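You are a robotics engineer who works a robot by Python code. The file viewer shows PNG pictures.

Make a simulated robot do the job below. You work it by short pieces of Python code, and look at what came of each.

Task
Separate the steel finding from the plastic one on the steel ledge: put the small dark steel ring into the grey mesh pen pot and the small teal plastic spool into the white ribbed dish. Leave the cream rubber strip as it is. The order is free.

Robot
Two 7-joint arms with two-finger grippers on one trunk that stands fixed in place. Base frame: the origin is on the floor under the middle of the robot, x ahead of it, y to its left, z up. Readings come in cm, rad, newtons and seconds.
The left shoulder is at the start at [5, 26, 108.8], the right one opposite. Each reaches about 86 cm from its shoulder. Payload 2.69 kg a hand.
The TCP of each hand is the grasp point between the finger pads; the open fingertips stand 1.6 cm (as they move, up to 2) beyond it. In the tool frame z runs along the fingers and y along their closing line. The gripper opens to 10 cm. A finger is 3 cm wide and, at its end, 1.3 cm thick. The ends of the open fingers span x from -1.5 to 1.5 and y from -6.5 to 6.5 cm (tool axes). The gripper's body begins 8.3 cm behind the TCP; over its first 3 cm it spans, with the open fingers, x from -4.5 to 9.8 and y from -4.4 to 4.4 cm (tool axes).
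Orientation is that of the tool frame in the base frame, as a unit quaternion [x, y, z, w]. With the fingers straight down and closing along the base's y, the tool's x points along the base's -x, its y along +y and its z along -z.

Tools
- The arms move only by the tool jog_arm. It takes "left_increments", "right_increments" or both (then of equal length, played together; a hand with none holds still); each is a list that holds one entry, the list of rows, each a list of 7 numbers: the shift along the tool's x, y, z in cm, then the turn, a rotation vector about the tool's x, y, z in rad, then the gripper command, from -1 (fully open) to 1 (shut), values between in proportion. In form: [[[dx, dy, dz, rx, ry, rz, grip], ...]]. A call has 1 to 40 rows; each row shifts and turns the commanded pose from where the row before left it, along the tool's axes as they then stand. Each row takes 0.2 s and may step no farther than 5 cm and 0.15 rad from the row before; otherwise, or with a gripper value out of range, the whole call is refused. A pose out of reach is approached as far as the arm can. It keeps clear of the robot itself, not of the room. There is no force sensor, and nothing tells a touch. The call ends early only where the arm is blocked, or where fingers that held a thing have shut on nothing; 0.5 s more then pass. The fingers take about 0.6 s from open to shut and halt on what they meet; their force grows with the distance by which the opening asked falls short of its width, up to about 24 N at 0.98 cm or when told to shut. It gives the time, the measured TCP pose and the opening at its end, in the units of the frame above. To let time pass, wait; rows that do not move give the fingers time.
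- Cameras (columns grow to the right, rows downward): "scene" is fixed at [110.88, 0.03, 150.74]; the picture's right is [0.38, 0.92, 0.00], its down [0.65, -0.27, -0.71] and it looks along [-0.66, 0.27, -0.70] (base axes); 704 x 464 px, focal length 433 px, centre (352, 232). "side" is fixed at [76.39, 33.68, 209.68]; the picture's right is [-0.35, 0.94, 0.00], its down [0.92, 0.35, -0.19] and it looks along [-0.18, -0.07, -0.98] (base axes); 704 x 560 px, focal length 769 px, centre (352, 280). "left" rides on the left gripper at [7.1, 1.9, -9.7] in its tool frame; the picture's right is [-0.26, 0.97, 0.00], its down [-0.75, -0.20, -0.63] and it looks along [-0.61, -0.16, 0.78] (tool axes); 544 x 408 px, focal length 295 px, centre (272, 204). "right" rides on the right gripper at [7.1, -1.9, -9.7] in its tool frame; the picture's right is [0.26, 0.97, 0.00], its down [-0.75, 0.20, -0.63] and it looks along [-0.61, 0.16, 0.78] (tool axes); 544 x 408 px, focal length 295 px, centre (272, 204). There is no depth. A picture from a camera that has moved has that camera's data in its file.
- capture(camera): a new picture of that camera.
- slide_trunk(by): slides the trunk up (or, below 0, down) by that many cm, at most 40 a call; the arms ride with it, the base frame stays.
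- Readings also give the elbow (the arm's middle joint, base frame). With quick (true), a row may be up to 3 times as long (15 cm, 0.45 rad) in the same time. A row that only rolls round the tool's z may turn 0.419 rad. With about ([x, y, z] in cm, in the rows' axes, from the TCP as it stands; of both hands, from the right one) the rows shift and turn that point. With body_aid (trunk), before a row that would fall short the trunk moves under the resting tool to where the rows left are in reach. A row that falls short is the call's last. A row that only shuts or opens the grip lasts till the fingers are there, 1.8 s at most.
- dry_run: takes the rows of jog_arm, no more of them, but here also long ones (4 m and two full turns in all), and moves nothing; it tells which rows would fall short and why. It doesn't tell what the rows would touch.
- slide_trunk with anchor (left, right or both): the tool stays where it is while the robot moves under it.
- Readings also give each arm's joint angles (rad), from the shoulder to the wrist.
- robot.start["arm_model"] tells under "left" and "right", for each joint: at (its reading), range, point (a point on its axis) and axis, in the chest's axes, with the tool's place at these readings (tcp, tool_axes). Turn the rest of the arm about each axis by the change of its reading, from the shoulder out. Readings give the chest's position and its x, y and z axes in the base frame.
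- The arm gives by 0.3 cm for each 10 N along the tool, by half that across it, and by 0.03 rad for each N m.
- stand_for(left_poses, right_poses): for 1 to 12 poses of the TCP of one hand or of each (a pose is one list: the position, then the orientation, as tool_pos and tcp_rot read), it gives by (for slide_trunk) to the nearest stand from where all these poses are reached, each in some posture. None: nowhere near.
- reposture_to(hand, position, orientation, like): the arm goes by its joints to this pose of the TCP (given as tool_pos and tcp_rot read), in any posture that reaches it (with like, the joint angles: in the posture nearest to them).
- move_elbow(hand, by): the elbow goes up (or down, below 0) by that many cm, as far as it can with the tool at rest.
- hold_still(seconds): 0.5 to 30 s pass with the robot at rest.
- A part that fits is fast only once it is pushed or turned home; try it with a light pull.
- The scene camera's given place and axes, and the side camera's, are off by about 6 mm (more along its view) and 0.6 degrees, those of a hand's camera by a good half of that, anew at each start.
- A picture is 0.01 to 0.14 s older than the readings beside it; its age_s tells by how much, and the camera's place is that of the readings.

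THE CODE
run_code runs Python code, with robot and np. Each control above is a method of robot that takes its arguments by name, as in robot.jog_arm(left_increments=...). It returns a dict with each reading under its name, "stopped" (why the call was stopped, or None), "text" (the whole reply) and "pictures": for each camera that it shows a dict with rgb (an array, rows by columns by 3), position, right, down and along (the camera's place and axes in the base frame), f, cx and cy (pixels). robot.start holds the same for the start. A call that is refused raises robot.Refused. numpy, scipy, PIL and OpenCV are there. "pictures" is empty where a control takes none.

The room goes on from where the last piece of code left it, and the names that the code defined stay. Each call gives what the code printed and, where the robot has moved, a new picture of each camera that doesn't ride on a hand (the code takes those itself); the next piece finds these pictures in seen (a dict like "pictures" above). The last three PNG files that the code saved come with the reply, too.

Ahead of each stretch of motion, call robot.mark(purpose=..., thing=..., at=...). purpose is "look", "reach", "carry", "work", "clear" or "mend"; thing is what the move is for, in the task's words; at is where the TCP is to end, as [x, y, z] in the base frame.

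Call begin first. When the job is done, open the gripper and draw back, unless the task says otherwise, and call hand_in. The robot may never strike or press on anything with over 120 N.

Request:
begin()

```text
The code runs in /workdir/runs/start0.
time_s: 0.0
left_tool_pos: [33.95, 39.89, 116.9]
left_tcp_rot: [0.001, 1.0, 0.0, 0.0]
left_grip_width: 10.02
left_joint angles: [0.068, 2.196, 0.414, 1.826, 2.32, -1.801, 0.461]
left_elbow: [5.48, 52.18, 129.04]
right_tool_pos: [44.34, 3.41, 109.72]
right_tcp_rot: [0.001, 1.0, 0.001, 0.0]
right_grip_width: 10.0
right_joint angles: [1.957, 0.066, -1.412, 1.332, -1.229, 1.827, -1.799]
right_elbow: [35.56, -26.01, 121.54]
trunk travel left (down, up): [-14.6, 17.7]
chest position: [0.05, -0.03, 108.78]
chest axes: [[1.0, 0.0004, 0.0], [-0.0004, 1.0, 0.0], [0.0, 0.0, 1.0]]
at 0 s; pictures: scene, side
```

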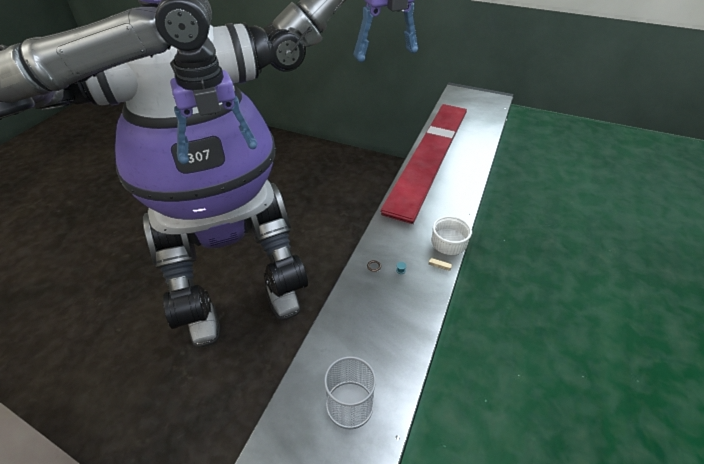

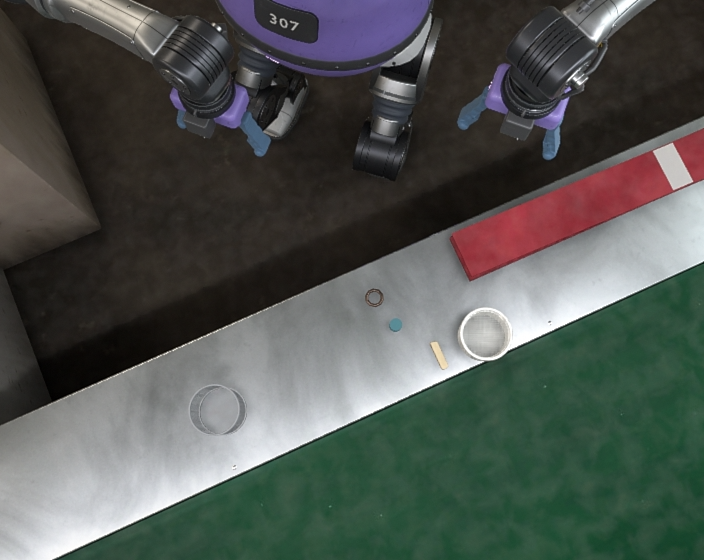

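```python
from PIL import Image
import cv2
P=robot.start['pictures']
print(robot.start.keys())
for k,v in P.items():
    print(k,{a:b for a,b in v.items() if a!='rgb'})
def crop(p,x0,y0,x1,y1,s,name):
    im=Image.fromarray(p['rgb'][y0:y1,x0:x1]).resize(((x1-x0)*s,(y1-y0)*s),Image.BICUBIC); im.save(name)
crop(P['scene'],350,200,490,300,8,'a.png')
crop(P['side'],350,270,530,390,7,'b.png')
def ray(p,u,v):
    d=np.array(p['along'])+np.array(p['right'])*(u-p['cx'])/p['f']+np.array(p['down'])*(v-p['cy'])/p['f']
    return np.array(p['position'],float),d/np.linalg.norm(d)
def tri(*rs):
    A=np.zeros((3,3));b=np.zeros(3)
    for o,d in rs:
        M=np.eye(3)-np.outer(d,d);A+=M;b+=M@o
    x=np.linalg.solve(A,b)
    return x,[np.linalg.norm(np.cross(x-o,d)) for o,d in rs]
def onz(p,u,v,z):
    o,d=ray(p,u,v);return o+d*(z-o[2])/d[2]
def proj(p,x):
    d=np.array(x)-np.array(p['position']);z=d@np.array(p['along'])
    return np.array([p['cx']+p['f']*(d@np.array(p['right']))/z,p['cy']+p['f']*(d@np.array(p['down']))/z])
for n,a,b in [('ring',(373.5,266),(374,297.5)),('spool',(401.5,266),(395.5,325)),('strip',(440,263.5),(438.5,355)),('dish',(452,230),(485.5,334)),('pot',(350,380),(217.5,410))]:
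    print(n,tri(ray(P['scene'],*a),ray(P['side'],*b)))
print(robot.start['arm_model'])
```

```text
dict_keys(['stopped', 'text', 'time_s', 'left_tool_pos', 'left_tcp_rot', 'left_grip_width', 'left_joint angles', 'left_elbow', 'right_tool_pos', 'right_tcp_rot', 'right_grip_width', 'right_joint angles', 'right_elbow', 'trunk travel left (down, up)', 'chest position', 'chest axes', 'pictures', 'arm_model'])
scene {'position': array([1.1088e+02, 3.0000e-02, 1.5074e+02]), 'right': array([0.3825, 0.924 , 0.    ]), 'down': array([ 0.6498, -0.269 , -0.711 ]), 'along': array([-0.6569,  0.2719, -0.7032]), 'f': 432.7, 'cx': 352.0, 'cy': 232.0, 'age_s': 0.047}
right {'position': array([ 37.24,   1.46, 119.42]), 'right': array([-0.2573,  0.9663,  0.0012]), 'down': array([0.7513, 0.1993, 0.6291]), 'along': array([ 0.6078,  0.1627, -0.7773]), 'f': 294.8, 'cx': 272.0, 'cy': 204.0, 'age_s': 0.032}
left {'position': array([ 26.62,  41.8 , 126.66]), 'right': array([2.580e-01, 9.662e-01, 5.000e-04]), 'down': array([ 0.7502, -0.2007,  0.63  ]), 'along': array([ 0.6088, -0.1621, -0.7766]), 'f': 294.8, 'cx': 272.0, 'cy': 204.0, 'age_s': 0.037}
side {'position': array([ 76.39,  33.68, 209.68]), 'right': array([-0.3523,  0.9359,  0.    ]), 'down': array([ 0.9185,  0.3458, -0.1916]), 'along': array([-0.1793, -0.0675, -0.9815]), 'f': 769.3, 'cx': 352.0, 'cy': 280.0, 'age_s': 0.029}
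ring (array([53.55699382, 29.14154593, 76.48949385]), [np.float64(0.11990417278302533), np.float64(0.11990417278302877)])
spool (array([56.99833032, 34.33825421, 77.86860519]), [np.float64(0.11681598158992439), np.float64(0.11681598158990822)])
strip (array([59.15334072, 43.03787302, 77.1664994 ]), [np.float64(0.14489151919318058), np.float64(0.1448915191931728)])
dish (array([53.43189874, 49.09749663, 80.29019056]), [np.float64(0.11082123949840984), np.float64(0.11082123949840791)])
pot (array([80.86696076, 12.32919982, 85.36348697]), [np.float64(0.21272881767305732), np.float64(0.21272881767304508)])
{'left': {'at': [0.06877, 2.19597, 0.41434, 1.82527, 2.32024, -1.8017, 0.46042], 'range': [[-1.15192, 2.96706], [-0.40143, 2.56563], [-2.56563, 2.56563], [0.03491, 2.51327], [-2.86234, 2.86234], [-2.00713, 2.00713], [-3.00197, 3.00197]], 'point': [[5.0, 19.14, 0.0], [5.0, 26.0, 0.0], [4.6, 34.03, 5.78], [5.45, 52.29, 20.05], [14.76, 49.31, 23.72], [33.74, 39.91, 28.7], [33.74, 39.9, 23.2]], 'axis': [[0.0, -1.0, 0.0], [0.9976, 0.0, 0.0687], [0.0402, -0.8108, -0.5839], [0.4526, 0.5358, -0.7128], [-0.8722, 0.4322, -0.229], [-0.4441, -0.896, 0.0003], [0.0, 0.0003, 1.0]], 'slides': [False, False, False, False, False, False, False], 'tcp': [33.74, 39.9, 8.2], 'tool_axes': [[-1.0, -0.0003, 0.0], [-0.0003, 1.0, -0.0003], [0.0, -0.0003, -1.0]]}, 'right': {'at': [1.95634, 0.06667, -1.41249, 1.33186, -1.22941, 1.82684, -1.79996], 'range': [[-1.15192, 2.96706], [-0.40143, 2.56563], [-2.56563, 2.56563], [0.03491, 2.51327], [-2.86234, 2.86234], [-2.00713, 2.00713], [-3.00197, 3.00197]], 'point': [[5.0, -19.14, 0.0], [5.0, -26.0, 0.0], [14.15, -26.66, 3.72], [35.51, -26.23, 12.73], [39.56, -17.18, 15.98], [44.36, 3.31, 21.53], [44.36, 3.32, 16.03]], 'axis': [[0.0, -1.0, 0.0], [0.3761, 0.0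, -0.9266], [0.9245, -0.0666, 0.3753], [-0.3812, -0.1573, 0.911], [0.2204, 0.9415, 0.2548], [-0.9737, 0.228, -0.0004], [0.0008, 0.0015, -1.0]], 'slides': [False, False, False, False, False, False, False], 'tcp': [44.38, 3.34, 1.03], 'tool_axes': [[-1.0, 0.0008, -0.0008], [0.0008, 1.0, 0.0015], [0.0008, 0.0015, -1.0]]}}
at 0 s; pictures: a.png, b.png
```

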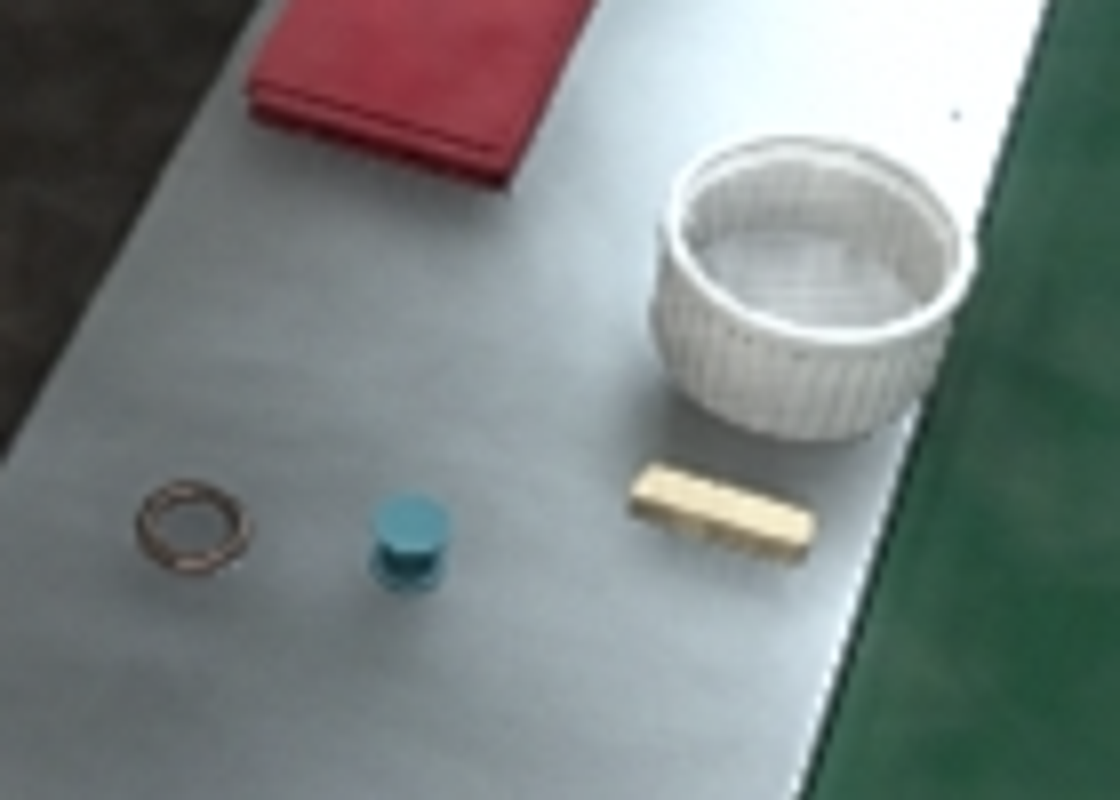

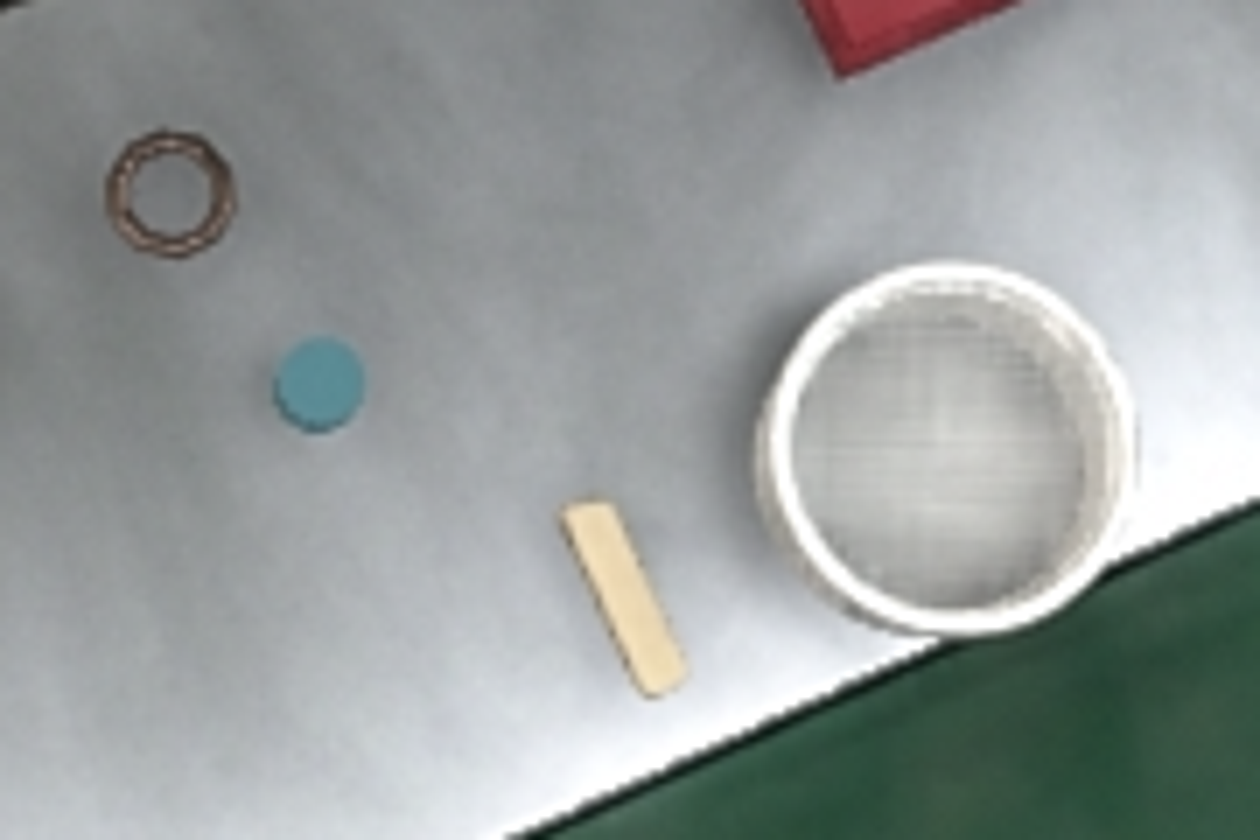

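```python
crop(P['left'],0,0,544,408,2,'a.png')
crop(P['right'],0,0,544,408,2,'b.png')
a=Image.fromarray(P['scene']['rgb'][345:440,305:395]).resize((720,760),Image.BICUBIC)
b=Image.fromarray(P['side']['rgb'][365:460,175:265]).resize((720,760),Image.BICUBIC)
c=Image.new('RGB',(1440,760));c.paste(a,(0,0));c.paste(b,(720,0));c.save('c.png')
```

```text
at 0 s; pictures: a.png, b.png, c.png
```

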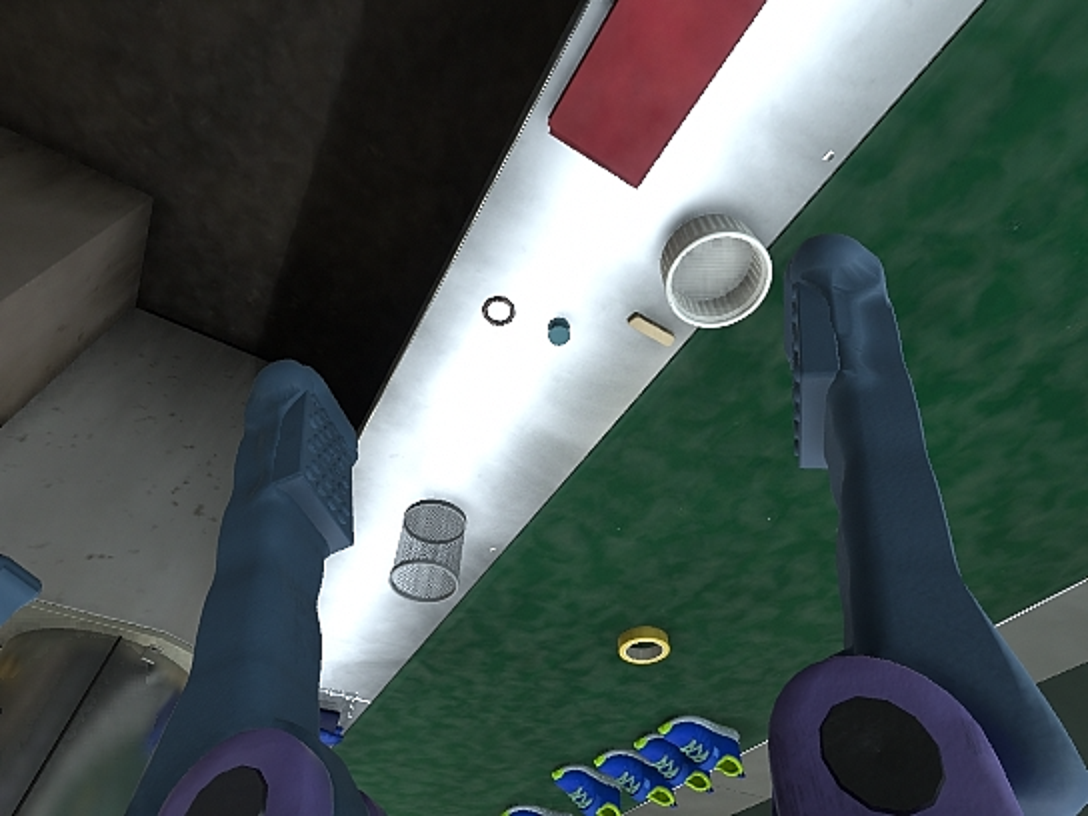

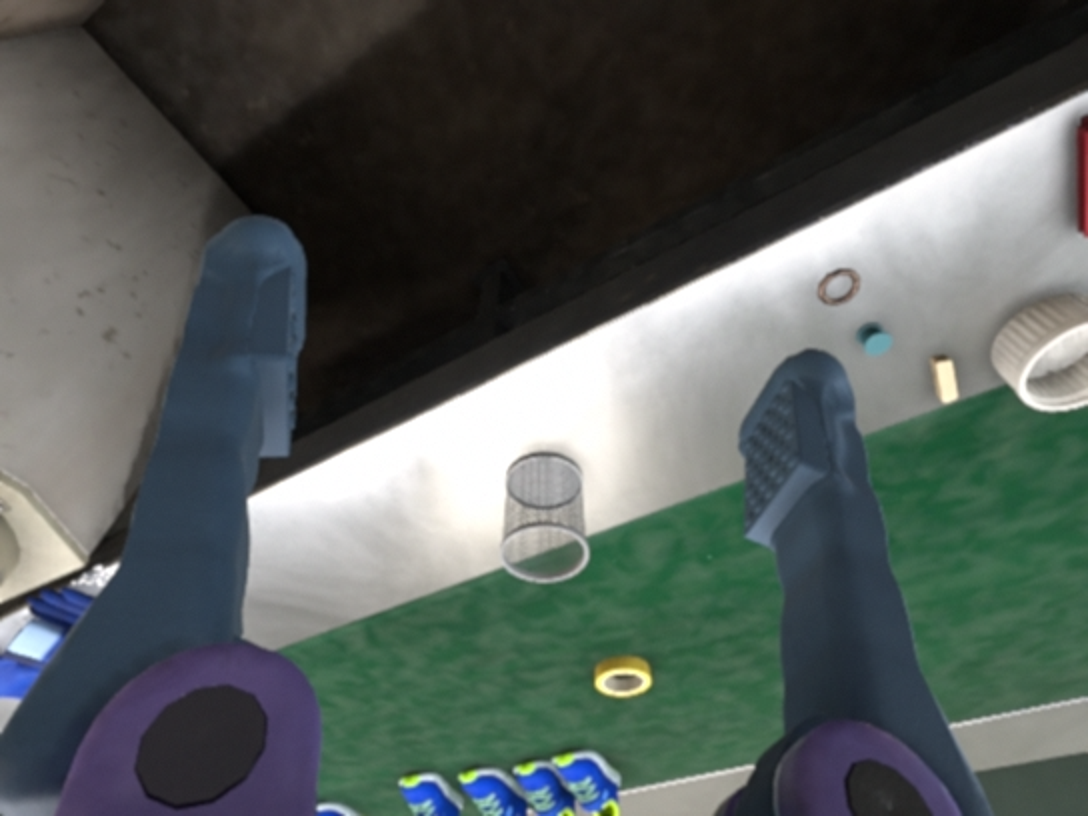

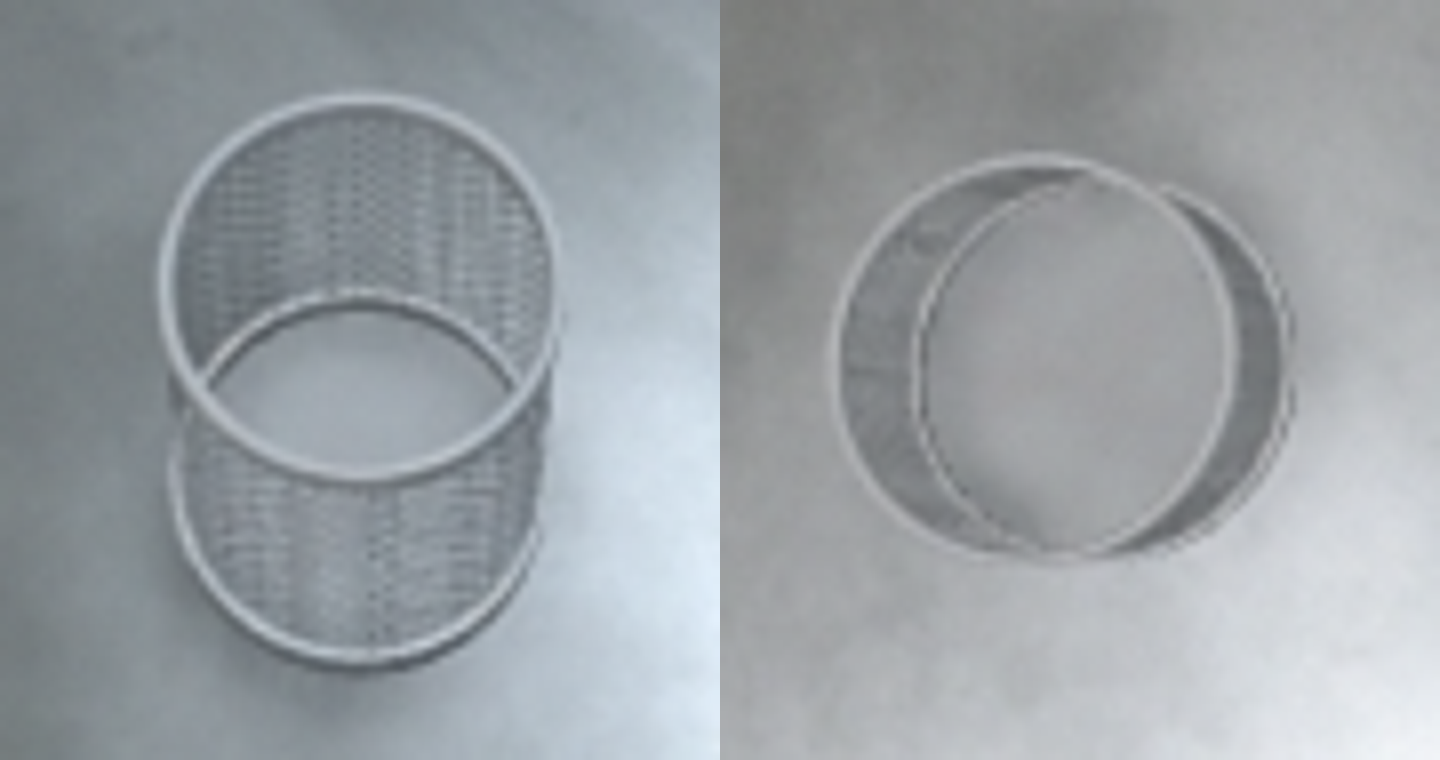

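```python
obs={
'ring':dict(scene=(374.1,265.9),side=(374.4,297.7),left=(498.5/2,310.5/2),right=(838.5/2,286.5/2)),
'spooltop':dict(scene=(350+412/8,200+524/8),side=(350+321/7,270+383/7),left=(559/2,335/2),right=(878/2,344/2)),
'dishrim':dict(scene=(350+820/8,200+238/8),side=(350+953/7,270+447/7),left=(718/2,279/2)),
'potrim':dict(scene=(305+360/8,345+286/8),side=(175+313/8,365+357/8),left=(424/2,580/2),right=(545/2,553/2)),
'potbot':dict(scene=(305+357/8,345+476/8),side=(175+381/8,365+371/8),left=(435/2,520/2),right=(544/2,481/2)),
'strip':dict(scene=(350+725/8,200+505/8),side=(350+626/7,270+598/7),left=(652/2,331/2),right=(947/2,381/2)),
}
for n,o in obs.items():
    x,e=tri(*[ray(P[c],*uv) for c,uv in o.items()]);print(n,x.round(2),np.round(e,2))
    if 'right' in o:
        x,e=tri(*[ray(P[c],*o[c]) for c in ('left','right')]);print('   hands',x.round(2),np.round(e,2))
    x,e=tri(*[ray(P[c],*o[c]) for c in ('scene','side')]);print('   fixed',x.round(2),np.round(e,2))
print('ring d',132/7/769*135,'spool d',89/7/769*133,'dish',372/7/769*130,'pot',412/8/769*122.5)
for uv in [(0,425),(450,230),(55,560),(704,263)]: print(onz(P['side'],*uv,76.2))
for uv in [(451,236),(470,279),(704,180)]: print('red',onz(P['side'],*uv,77.5))
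from scipy.spatial.transform import Rotation as Rot
def Rdown(yaw,tilt=0):
    # yaw about base z (deg); tilt: fingers lean forward (along yawed +x)
    return Rot.from_euler('z',yaw,degrees=True)*Rot.from_euler('y',-tilt,degrees=True)*Rot.from_quat([0,1,0,0])
def pose(p,R): return list(map(float,p))+list(map(float,R.as_quat()))
for hand in ('left','right'):
  for nm,p,y,t in [('ring',(53.5,29.1,78),0,0),('ring',(53.5,29.1,78),-30,0),('ring',(53.5,29.1,78),55,0),('pot',(80.8,12.3,88),0,0),('pot',(80.8,12.3,88),-10,20),('pot',(80.8,12.3,88),-10,30),('pot',(80.8,12.3,88),25,30),('pot',(80.8,12.3,88),-10,45),('spool',(57,34.3,78),0,0),('dish',(53.4,49.1,79),0,0)]:
    try:
        r=robot.stand_for(**{hand+'_poses':[pose(p,Rdown(y,t))]});print(hand,nm,y,t,r['text'])
    except Exception as e: print(e)
```

```text
ring [53.17 29.76 76.08] [0.39 0.61 0.38 0.7 ]
   hands [52.85 30.19 76.48] [0.23 0.23]
   fixed [53.59 29.24 76.52] [0.09 0.09]
spooltop [56.51 34.94 77.54] [0.43 0.64 0.4  0.72]
   hands [56.14 35.36 77.96] [0.22 0.22]
   fixed [56.94 34.37 77.95] [0.13 0.13]
dishrim [53.18 49.69 79.93] [0.31 0.42 0.63]
   fixed [53.4  49.21 80.31] [0.08 0.08]
potrim [80.87 12.47 85.25] [0.34 0.56 0.15 0.72]
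   hands [80.1  13.   85.74] [0.01 0.01]
   fixed [81.09 12.04 85.85] [0.03 0.03]
potbot [80.84 12.4  76.13] [0.37 0.68 0.22 0.69]
   hands [80.19 12.94 76.59] [0.03 0.03]
   fixed [81.15 11.97 77.28] [0.07 0.07]
strip [58.73 43.79 76.9 ] [0.45 0.67 0.43 0.77]
   hands [58.28 44.11 77.42] [0.28 0.28]
   fixed [59.17 43.2  77.23] [0.16 0.16]
ring d 3.310421697937953 spool d 2.1989596879063718 dish 8.98383800854542 pot 8.203836150845254
[ 96.72387407 -22.79534301  76.2       ]
[37.28789433 37.70871712 76.2       ]
[113.34139608  -4.78796437  76.2       ]
[27.11077105 81.90654167 76.2       ]
red [38.64160391 38.196333   77.5       ]
red [44.79723908 43.86436871 77.5       ]
red [12.84314608 77.31366618 77.5       ]
left ring 0 0 by: 0.0
left ring -30 0 by: 0.0
left ring 55 0 by: 0.0
left pot 0 0 by: None
left pot -10 20 by: None
left pot -10 30 by: None
left pot 25 30 by: None
left pot -10 45 by: None
left spool 0 0 by: -10.0
left dish 0 0 by: -10.0
right ring 0 0 by: None
right ring -30 0 by: None
right ring 55 0 by: None
right pot 0 0 by: None
right pot -10 20 by: None
right pot -10 30 by: None
right pot 25 30 by: None
right pot -10 45 by: None
right spool 0 0 by: None
right dish 0 0 by: None
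at 0 s; pictures: scene, side
```

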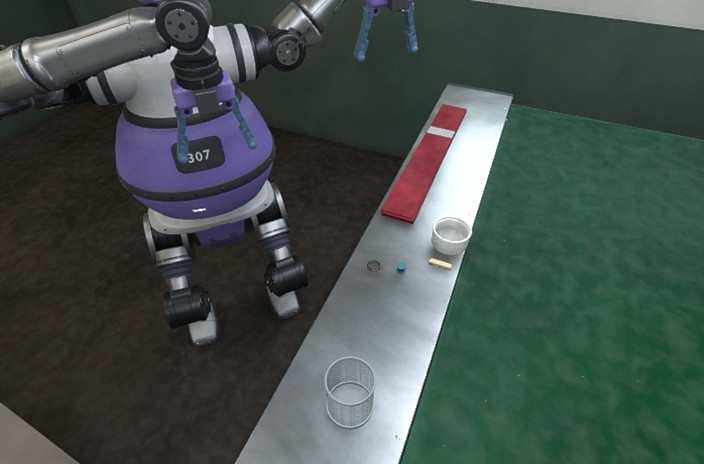

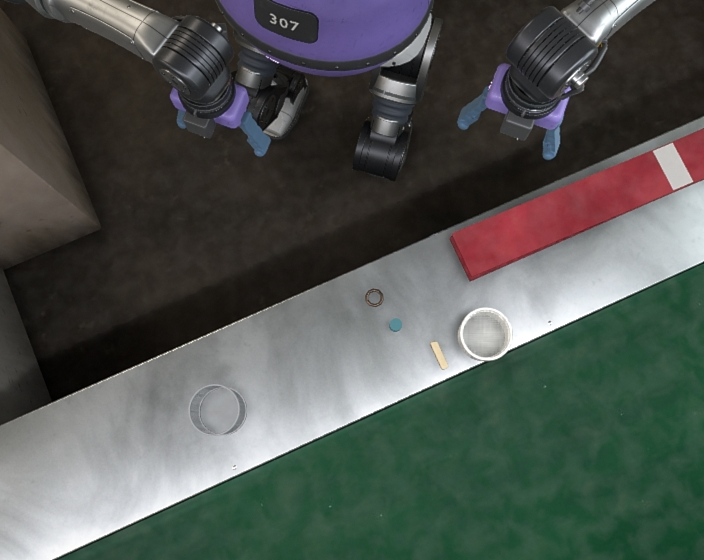

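```python
for y in (-25,-10,5):
  for t in (45,50,55,60,70):
    r=robot.stand_for(left_poses=[pose((80.3,12.8,87),Rdown(y,t))]);print(y,t,r['text'])
S=robot.start
def cur(r,h='left'): return np.array(r[h+'_tool_pos'],float),Rot.from_quat(r[h+'_tcp_rot'])
def rows_from(p0,R0,poses):
    rows=[];p,R=np.array(p0,float),R0
    for q,Q,g in poses:
        q=np.array(q,float)
        rows.append([*map(float,R.inv().apply(q-p)),*map(float,(R.inv()*Q).as_rotvec()),float(g)]);p,R=q,Q
    return rows
p0,R0=cur(S)
for t in (35,45,55):
    r=robot.dry_run(left_increments=[rows_from(p0,R0,[((53,30,90),Rdown(30),0),((53,30,78),Rdown(30),0),((55,29,92),Rdown(25,10),0),((79,13,92),Rdown(-10,t),0),((80.3,12.8,87),Rdown(-10,t),0)])])
    print(t,r['text'])
```

```text
-25 45 by: None
-25 50 by: -10.0
-25 55 by: -10.0
-25 60 by: -10.0
-25 70 by: -10.0
-10 45 by: None
-10 50 by: -10.0
-10 55 by: -10.0
-10 60 by: -10.0
-10 70 by: -10.0
5 45 by: None
5 50 by: -10.0
5 55 by: -10.0
5 60 by: -10.0
5 70 by: -10.0
35 left hand would fall short: row 4, 5 (row 4: joint 1, 2 at its end (1 is at the shoulder); short by 20.4 cm and 0.524 rad; another posture of the arm reaches the last pose; with body_aid the robot looks for a place from which the rows are in reach)
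45 left hand would fall short: row 4, 5 (row 4: joint 1, 2 at its end (1 is at the shoulder); short by 19.3 cm and 0.576 rad; another posture of the arm reaches the last pose; with body_aid the robot looks for a place from which the rows are in reach)
55 left hand would fall short: row 4, 5 (row 4: joint 1, 2 at its end (1 is at the shoulder); short by 18.0 cm and 0.611 rad; another posture of the arm reaches the last pose; with body_aid the robot looks for a place from which the rows are in reach)
at 0 s; pictures: scene, side
```

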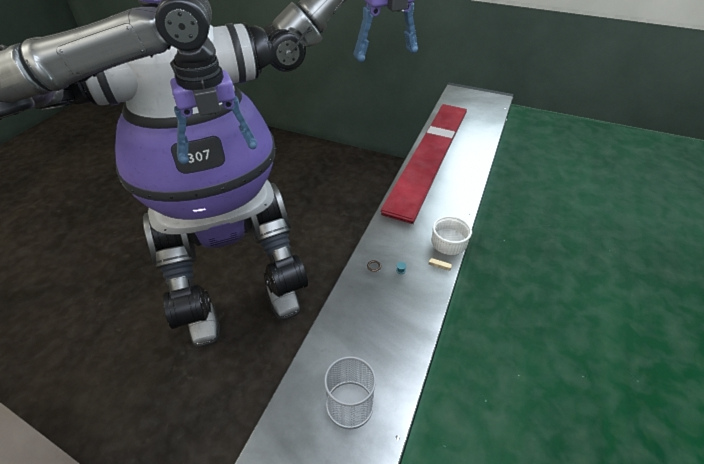

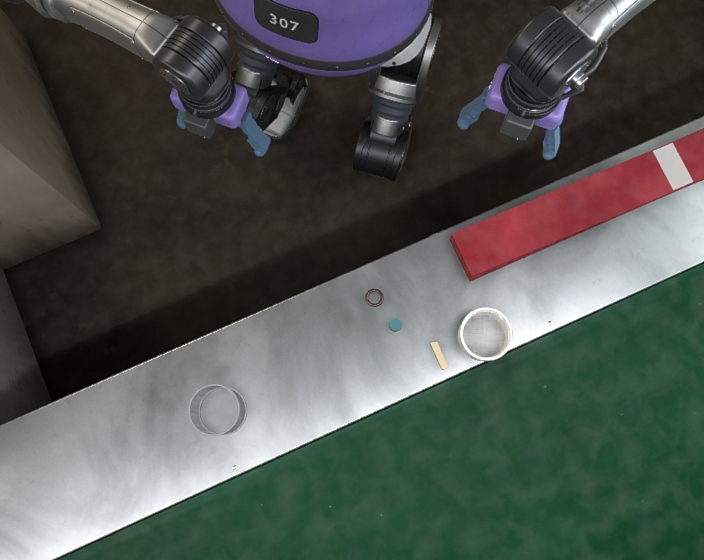

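```python
from scipy.optimize import least_squares
AM=S['arm_model']['left']
at=np.array(AM['at']);rng=np.array(AM['range']);pts=np.array(AM['point']);axs=np.array(AM['axis']);axs/=np.linalg.norm(axs,axis=1)[:,None]
def fk(q,cz=108.78):
    R=np.eye(3);t=np.array([0.05,-0.03,cz]);J=[]
    for i in range(7):
        J.append(R@pts[i]+t)
        Ri=Rot.from_rotvec(axs[i]*(q[i]-at[i])).as_matrix()
        t=t+R@(pts[i]-Ri@pts[i]);R=R@Ri
    return R@np.array(AM['tcp'])+t,Rot.from_matrix(R@np.array(AM['tool_axes']).T),np.array(J)
def ik(p,R,q0,cz,w=0.02):
    def f(q):
        a,B,_=fk(q,cz);return np.r_[a-p,30*(B.inv()*R).as_rotvec(),w*(q-q0)]
    s=least_squares(f,np.clip(q0,rng[:,0]+.03,rng[:,1]-.03),bounds=(rng[:,0]+.02,rng[:,1]-.02))
    return s.x,np.linalg.norm(s.fun[:6])
np.set_printoptions(precision=2,suppress=True,linewidth=150)
rs=np.random.RandomState(0)
for i in range(24):
    q0=rs.uniform(rng[:,0],rng[:,1])
    q,e=ik(np.array([54,35,100.]),Rdown(15),q0,108.78)
    if e<.1: print(q,round(e,3),fk(q)[2][3])
```

```text
[ 1.71  0.89 -1.42  1.46  1.63 -1.83  0.85] 0.0 [ 27.13  50.36 112.1 ]
[ 2.39 -0.24  2.55  1.46  0.61  1.18  2.81] 0.0 [ 28.3   19.12 131.27]
[ 1.94  0.89 -1.77  1.46 -1.35  1.69 -2.32] 0.0 [ 26.12  50.29 116.41]
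[ 1.7   0.89 -1.42  1.46 -1.51  1.83 -2.3 ] 0.0 [ 27.15  50.35 112.04]
[-0.7   2.54  0.48  1.46 -0.79  1.26 -2.55] 0.0 [ 24.33  43.8  128.88]
[ 1.49  0.84 -1.08  1.46 -1.68  1.99 -2.3 ] 0.0 [ 28.35  49.41 107.76]
[ 1.49  0.84 -1.08  1.46  1.46 -1.99  0.84] 0.0 [ 28.34  49.42 107.76]
[ 1.49  0.84 -1.08  1.46 -1.68  1.99 -2.3 ] 0.0 [ 28.35  49.41 107.76]
[ 2.26 -0.38  2.29  1.46  0.87  1.3   2.66] 0.0 [ 29.92  15.07 127.66]
[ 1.49  0.84 -1.08  1.46  1.46 -1.99  0.84] 0.0 [ 28.34  49.42 107.76]
[-0.95  2.33  0.97  1.46  1.99 -1.51  0.77] 0.0 [ 25.1   48.85 121.74]
[-0.73  2.5   0.55  1.46  2.28 -1.3   0.63] 0.0 [ 24.38  44.89 127.8 ]
[ 2.39  0.67 -2.55  1.46 -0.9   1.32 -2.49] 0.0 [ 24.44  45.49 127.13]
[-1.13  2.27  1.26  1.46  1.84 -1.64  0.81] 0.0 [ 25.81  50.05 117.86]
[-0.93  2.34  0.94  1.46  2.01 -1.49  0.76] 0.0 [ 25.03  48.66 122.17]
at 0 s; pictures: none, as the robot has not moved
```

```python
tgt=np.array([54.5,35.3,91.])
for q0 in ([1.5,.8,-1.5,1.4,1.6,-1.8,.8],[1.8,.8,-1.9,1.4,1.9,-1.6,.8],[2.0,.7,-2.2,1.4,2.1,-1.4,.7]):
    q,e=ik(tgt,Rdown(20),np.array(q0),108.78);print(q,e,fk(q)[2][3])
    for s in np.linspace(0,1,7):
        a,B,J=fk(at+(q-at)*s);print('   ',a,B.apply([0,0,1]),J[3])
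    for nm,p,y,t in [('spool',(56.2,35.3,78.5),20,0),('dish',(53,50,79.5),25,0),('ring',(52.9,30.1,78.3),5,0),('mid',(66,21,93),-5,20),('pot',(80.3,12.8,87),-10,43)]:
        q,e=ik(np.array(p),Rdown(y,t),q,108.78);print(nm,q,round(e,3),fk(q)[2][3])
```

```text
[ 1.54  0.92 -1.44  1.5   1.54 -1.67  0.92] 6.3506203056084925e-06 [ 26.7   50.96 108.3 ]
    [ 33.79  39.87 116.98] [ 0. -0. -1.] [  5.5   52.26 128.83]
    [ 34.04  47.86 112.9 ] [ 0.08 -0.14 -0.99] [  2.8   56.13 122.15]
    [ 35.73  51.68 106.11] [ 0.1  -0.26 -0.96] [  3.47  58.4  115.01]
    [39.5  50.86 98.99] [ 0.07 -0.34 -0.94] [  7.31  58.96 109.02]
    [44.55 46.44 93.6 ] [ 0.01 -0.34 -0.94] [ 13.41  57.79 105.52]
    [49.72 40.5  90.89] [-0.03 -0.23 -0.97] [ 20.39  55.05 105.27]
    [54.5 35.3 91. ] [-0. -0. -1.] [ 26.7   50.96 108.3 ]
spool [ 1.34  0.85 -1.51  1.37  1.45 -1.43  0.87] 0.0 [ 27.79  49.42 103.66]
dish [ 1.34  1.09 -1.49  1.29  1.5  -1.42  0.64] 0.0 [ 21.62  54.33 104.98]
ring [ 1.34  0.85 -1.53  1.56  1.42 -1.44  0.8 ] 0.0 [ 27.73  49.43 103.43]
mid [ 1.57  0.55 -1.46  1.3   1.33 -1.4   0.66] 0.0 [ 34.17  41.63 108.99]
pot [ 1.44  0.15 -1.51  0.66  1.14 -0.8   0.48] 0.0 [ 37.72  29.05 104.68]
[ 1.85  0.9  -1.9   1.5   1.75 -1.47  0.91] 7.417134330882044e-06 [ 26.44  50.58 114.25]
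    [ 33.79  39.87 116.98] [ 0. -0. -1.] [  5.5   52.26 128.83]
    [ 33.97  47.88 112.25] [ 0.09 -0.19 -0.98] [  2.2   56.23 121.79]
    [ 36.13  50.72 104.71] [ 0.12 -0.36 -0.93] [  3.07  58.5  114.36]
    [40.54 48.22 97.4 ] [ 0.08 -0.45 -0.89] [  7.66  58.93 108.75]
    [45.68 42.51 92.42] [-0.   -0.44 -0.9 ] [ 14.47  57.59 106.62]
    [50.27 37.1  90.18] [-0.05 -0.29 -0.96] [ 21.41  54.7  108.61]
    [54.5 35.3 91. ] [-0. -0. -1.] [ 26.44  50.58 114.25]
spool [ 1.62  0.82 -1.96  1.37  1.68 -1.24  0.87] 0.0 [ 28.98  48.78 109.29]
dish [ 1.65  1.07 -1.97  1.29  1.7  -1.27  0.63] 0.0 [ 22.58  54.   109.34]
ring [ 1.63  0.81 -1.96  1.56  1.62 -1.23  0.82] 0.0 [ 29.05  48.71 109.45]
mid [ 1.79  0.54 -1.84  1.3   1.58 -1.2   0.68] 0.0 [ 33.77  41.23 114.74]
pot [ 1.55  0.14 -1.85  0.66  1.43 -0.69  0.52] 0.0 [ 37.98  28.72 107.58]
[ 2.08  0.81 -2.27  1.5   1.95 -1.3   0.86] 9.463065044610366e-06 [ 26.49  48.85 119.27]
    [ 33.79  39.87 116.98] [ 0. -0. -1.] [  5.5   52.26 128.83]
    [ 34.06  47.67 111.46] [ 0.09 -0.25 -0.96] [  1.92  56.47 121.18]
    [ 36.87  49.15 103.21] [ 0.12 -0.46 -0.88] [  3.35  58.68 113.28]
    [41.85 44.62 95.9 ] [ 0.06 -0.57 -0.82] [  8.97  58.79 108.02]
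    [46.72 37.61 91.29] [-0.04 -0.54 -0.84] [ 16.52  56.95 107.31]
    [50.59 33.19 89.28] [-0.08 -0.34 -0.94] [ 23.18  53.49 111.46]
    [54.5 35.3 91. ] [-0. -0. -1.] [ 26.49  48.85 119.27]
spool [ 1.82  0.73 -2.3   1.37  1.9  -1.07  0.84] 0.0 [ 30.16  46.91 113.69]
dish [ 1.86  0.99 -2.34  1.29  1.89 -1.13  0.6 ] 0.0 [ 23.83  52.85 113.02]
ring [ 1.84  0.72 -2.29  1.56  1.81 -1.05  0.79] 0.0 [ 30.24  46.65 114.33]
mid [ 1.96  0.47 -2.13  1.3   1.8  -1.04  0.66] 0.0 [ 33.35  39.54 119.2 ]
pot [ 1.63  0.11 -2.12  0.66  1.69 -0.6   0.52] 0.0 [ 38.05  27.78 109.73]
at 0 s; pictures: none, as the robot has not moved
```

```python
q,e=ik(tgt,Rdown(20),np.array([1.8,.8,-1.9,1.4,1.9,-1.6,.8]),108.78)
robot.mark(purpose='reach',thing='small teal plastic spool',at=[56.2,35.3,78.6])
r=robot.reposture_to(hand='left',position=list(map(float,tgt)),orientation=list(map(float,Rdown(20).as_quat())),like=list(map(float,q)))
print(r['text'])
c1=robot.capture(camera='left');L1=c1['pictures']['left']
crop(L1,0,0,544,408,2,'a.png')
```

```text
time_s: 4.1
left_tool_pos: [54.64, 35.28, 90.96]
left_tcp_rot: [-0.175, 0.985, -0.001, 0.0]
left_grip_width: 10.02
left_joint angles: [1.803, 0.904, -1.833, 1.491, 1.721, -1.504, 0.913]
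left_elbow: [26.24, 50.53, 113.31]
right_tool_pos: [44.37, 3.39, 109.71]
right_tcp_rot: [0.001, 1.0, 0.001, 0.0]
right_grip_width: 10.0
right_joint angles: [1.951, 0.065, -1.405, 1.33, -1.236, 1.833, -1.799]
right_elbow: [35.78, -26.18, 121.2]
trunk travel left (down, up): [-14.6, 17.7]
chest position: [0.06, -0.03, 108.74]
chest axes: [[1.0, 0.0, -0.0002], [0.0, 1.0, 0.0001], [0.0002, -0.0001, 1.0]]
at 4 s; pictures: scene, side, a.png
```

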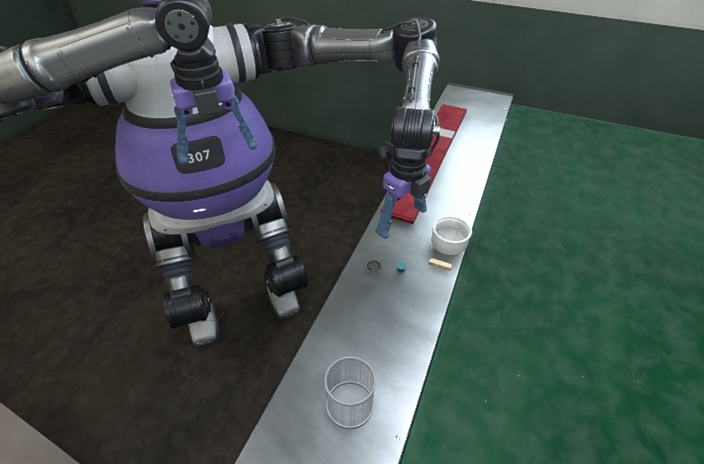

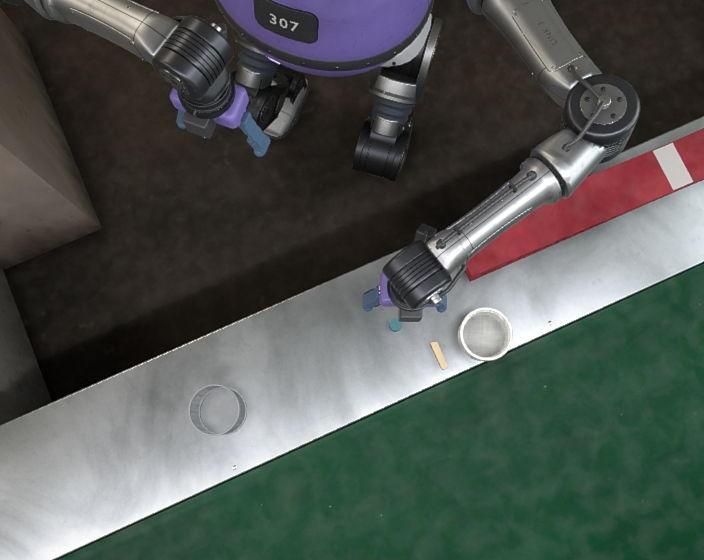

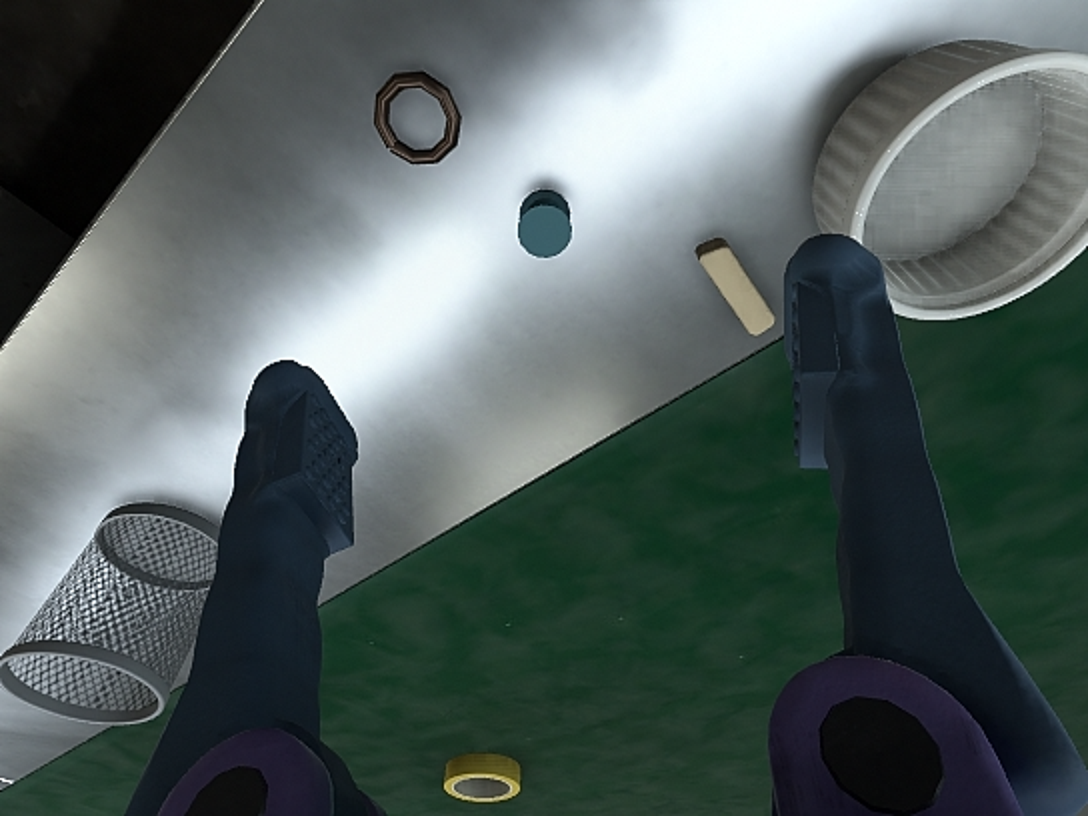

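```python
crop(L1,175,20,305,140,8,'a.png')
crop(seen['scene'],365,160,445,250,10,'b.png')
crop(P['scene'],160,70,270,175,9,'c.png')
V={'scene':(P['scene'],'scene'),'side':(P['side'],'side'),'left':(P['left'],'left'),'right':(P['right'],'right'),'L1':(L1,'left')}
obs['ring']['L1']=(417.5/2,117.5/2);obs['spooltop']['L1']=(545/2,231/2);obs['potrim']['L1']=(83/2,688/2);obs['strip']['L1']=(738/2,291/2)
def corr(p,d):
    M=np.array([p['right'],p['down'],p['along']]).T
    M2=M@Rot.from_rotvec(d[3:]).as_matrix()
    o=dict(p);o['position']=np.array(p['position'])+M@d[:3];o['right'],o['down'],o['along']=M2.T
    return o
cams=['scene','side','left','right']
def ba():
    names=list(obs)
    X0=np.array([tri(*[ray(V[c][0],*uv) for c,uv in obs[n].items()])[0] for n in names])
    sig=np.r_[[.4,.4,.7,.006,.006,.006]*2,[.2,.2,.35,.0035,.0035,.0035]*2]
    def f(x):
        D={c:x[6*i:6*i+6] for i,c in enumerate(cams)};X=x[24:].reshape(-1,3);res=list(x[:24]/sig)
        C={k:corr(p,D[c]) for k,(p,c) in V.items()}
        for n,xx in zip(names,X):
            for c,uv in obs[n].items(): res+=list((proj(C[c],xx)-uv)/((0.4 if n in('ring','spooltop') else 0.8)*(1 if c in cams else 2)))
        return np.array(res)
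    s=least_squares(f,np.r_[np.zeros(24),X0.ravel()],x_scale='jac')
    sd=np.sqrt(np.diag(np.linalg.inv(s.jac.T@s.jac)))
    print('cost',2*s.cost,len(s.fun)-len(s.x))
    for i,c in enumerate(cams): print(c,s.x[6*i:6*i+3],np.degrees(s.x[6*i+3:6*i+6]))
    for i,n in enumerate(names): print(n,s.x[24+3*i:27+3*i],sd[24+3*i:27+3*i])
    return {c:s.x[6*i:6*i+6] for i,c in enumerate(cams)},dict(zip(names,s.x[24:].reshape(-1,3)))
D,X=ba()
S1=dict(seen)
```

```text
cost 12.978000857129274 36
scene [ 0.26 -0.23  0.11] [ 0.14  0.32 -0.07]
side [ 0.2  -0.01 -0.06] [ 0.06  0.38 -0.03]
left [-0.05 -0.19 -0.11] [-0.09  0.13 -0.09]
right [-0.05  0.15  0.17] [-0.1  -0.1   0.19]
ring [53.08 30.27 76.28] [0.17 0.15 0.3 ]
spooltop [56.45 35.44 77.74] [0.17 0.15 0.29]
dishrim [52.93 50.33 80.21] [0.2  0.19 0.34]
potrim [80.67 12.91 85.54] [0.23 0.17 0.28]
potbot [80.63 12.88 76.43] [0.24 0.19 0.34]
strip [58.69 44.29 77.07] [0.19 0.18 0.32]
at 4 s; pictures: a.png, b.png, c.png
```

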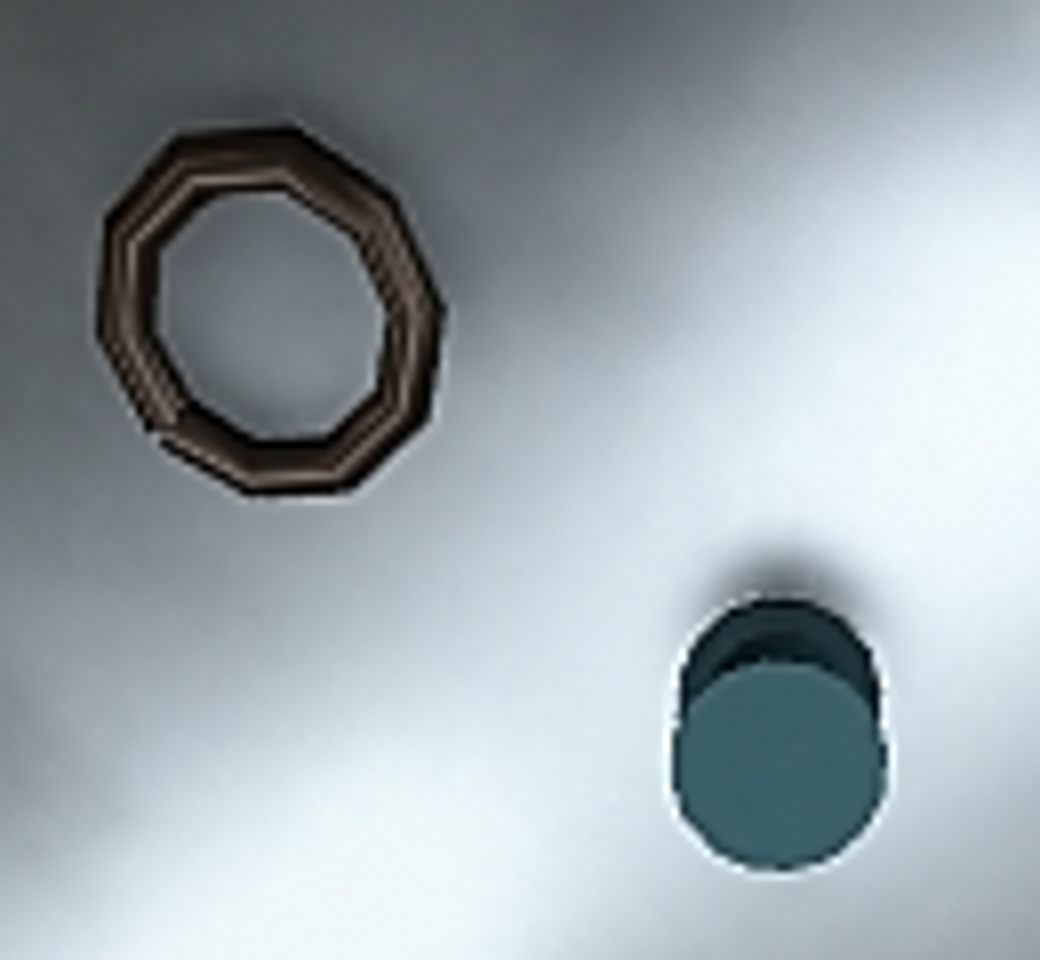

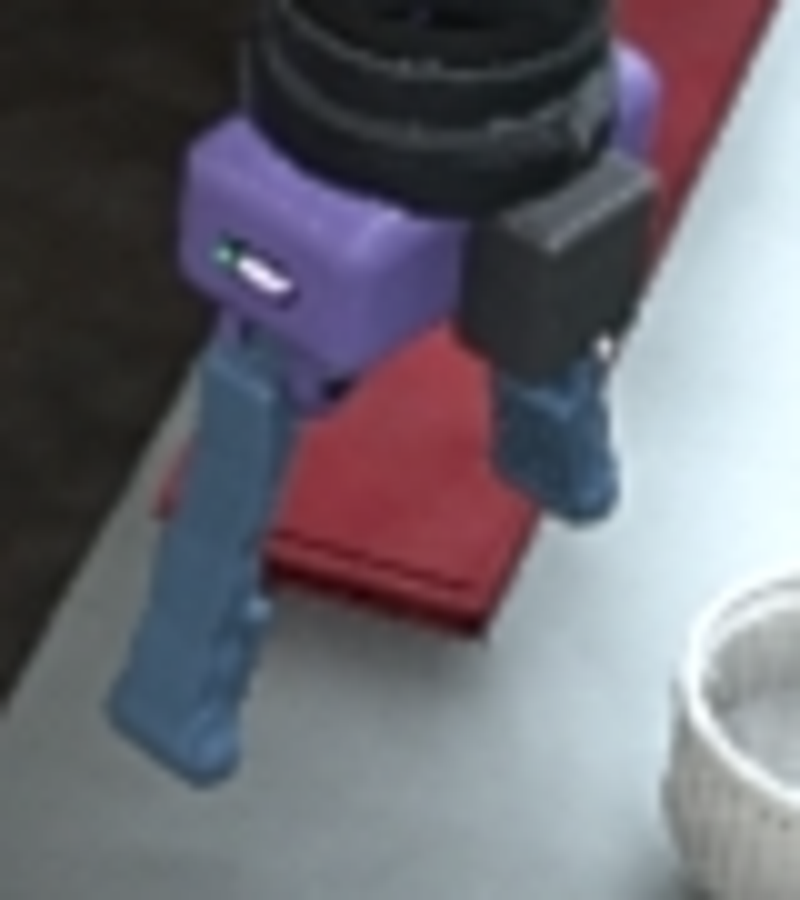

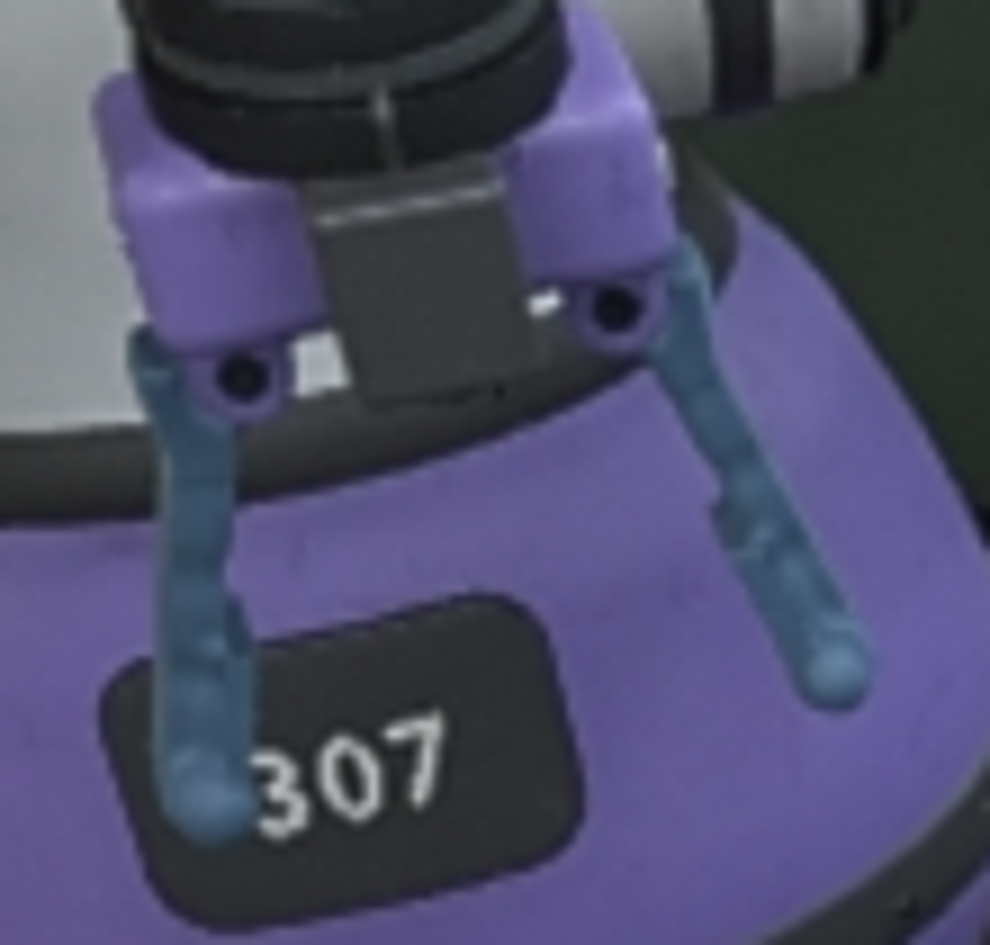

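```python
from scipy.interpolate import PchipInterpolator
def gw(w): return float(np.clip(1-w/5,-1,1))
CMD=dict(p=tgt.copy(),yaw=20.,tilt=0.,g=-1.)
def path(wps,n,start=None):
    # wps: (pos,yaw,tilt,grip); smooth curve with eased timing
    s0=start or CMD
    W=np.array([[*s0['p'],s0['yaw'],s0['tilt'],s0['g']]]+[[*p,y,t,g] for p,y,t,g in wps],float)
    d=np.linalg.norm(np.diff(W[:,:5]*[1,1,1,.3,.3],axis=0),axis=1)**0.7
    s=np.r_[0,np.cumsum(d)]/d.sum()
    u=np.arange(1,n+1)/n;u=0.35*u+0.65*(3*u**2-2*u**3)
    Y=PchipInterpolator(s,W)(np.clip(u,0,1))
    rows=rows_from(s0['p'],Rdown(s0['yaw'],s0['tilt']),[(y[:3],Rdown(y[3],y[4]),np.clip(y[5],-1,1)) for y in Y])
    return rows,Y
def show(r):
    p,R=cur(r);print('stopped',r['stopped'],'pos',p,'err',p-CMD['p'],'roterr',np.degrees((Rdown(CMD['yaw'],CMD['tilt']).inv()*R).as_rotvec()),'w',r['left_grip_width'],'q',r['left_joint angles'],'chest',r['chest position'],'fk',fk(np.array(r['left_joint angles']),r['chest position'][2])[0])
def go(wps,n,extra=[],**kw):
    rows,Y=path(wps,n)
    rows=rows+[[0,0,0,0,0,0,float(g)] for g in extra]
    r=robot.jog_arm(left_increments=[rows],**kw)
    y=Y[-1];CMD.update(p=y[:3].copy(),yaw=y[3],tilt=y[4],g=rows[-1][6]);show(r);return r
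robot.mark(purpose='reach',thing='small teal plastic spool',at=[56.4,35.45,78.5])
r=go([((56.35,35.45,81.5),20,0,gw(5))],7)
c2=robot.capture(camera='left');L2=c2['pictures']['left'];crop(L2,0,0,544,408,2,'a.png');crop(L2,180,70,380,220,6,'b.png')
```

```text
stopped None pos [56.43 35.47 81.52] err [0.08 0.02 0.02] roterr [ 0.    0.   -0.15] w 5.0 q [1.637, 0.838, -1.878, 1.377, 1.665, -1.326, 0.869] chest [-0.02, 0.01, 108.72] fk [56.54 35.5  81.62]
at 6 s; pictures: scene, side, a.png, b.png
```

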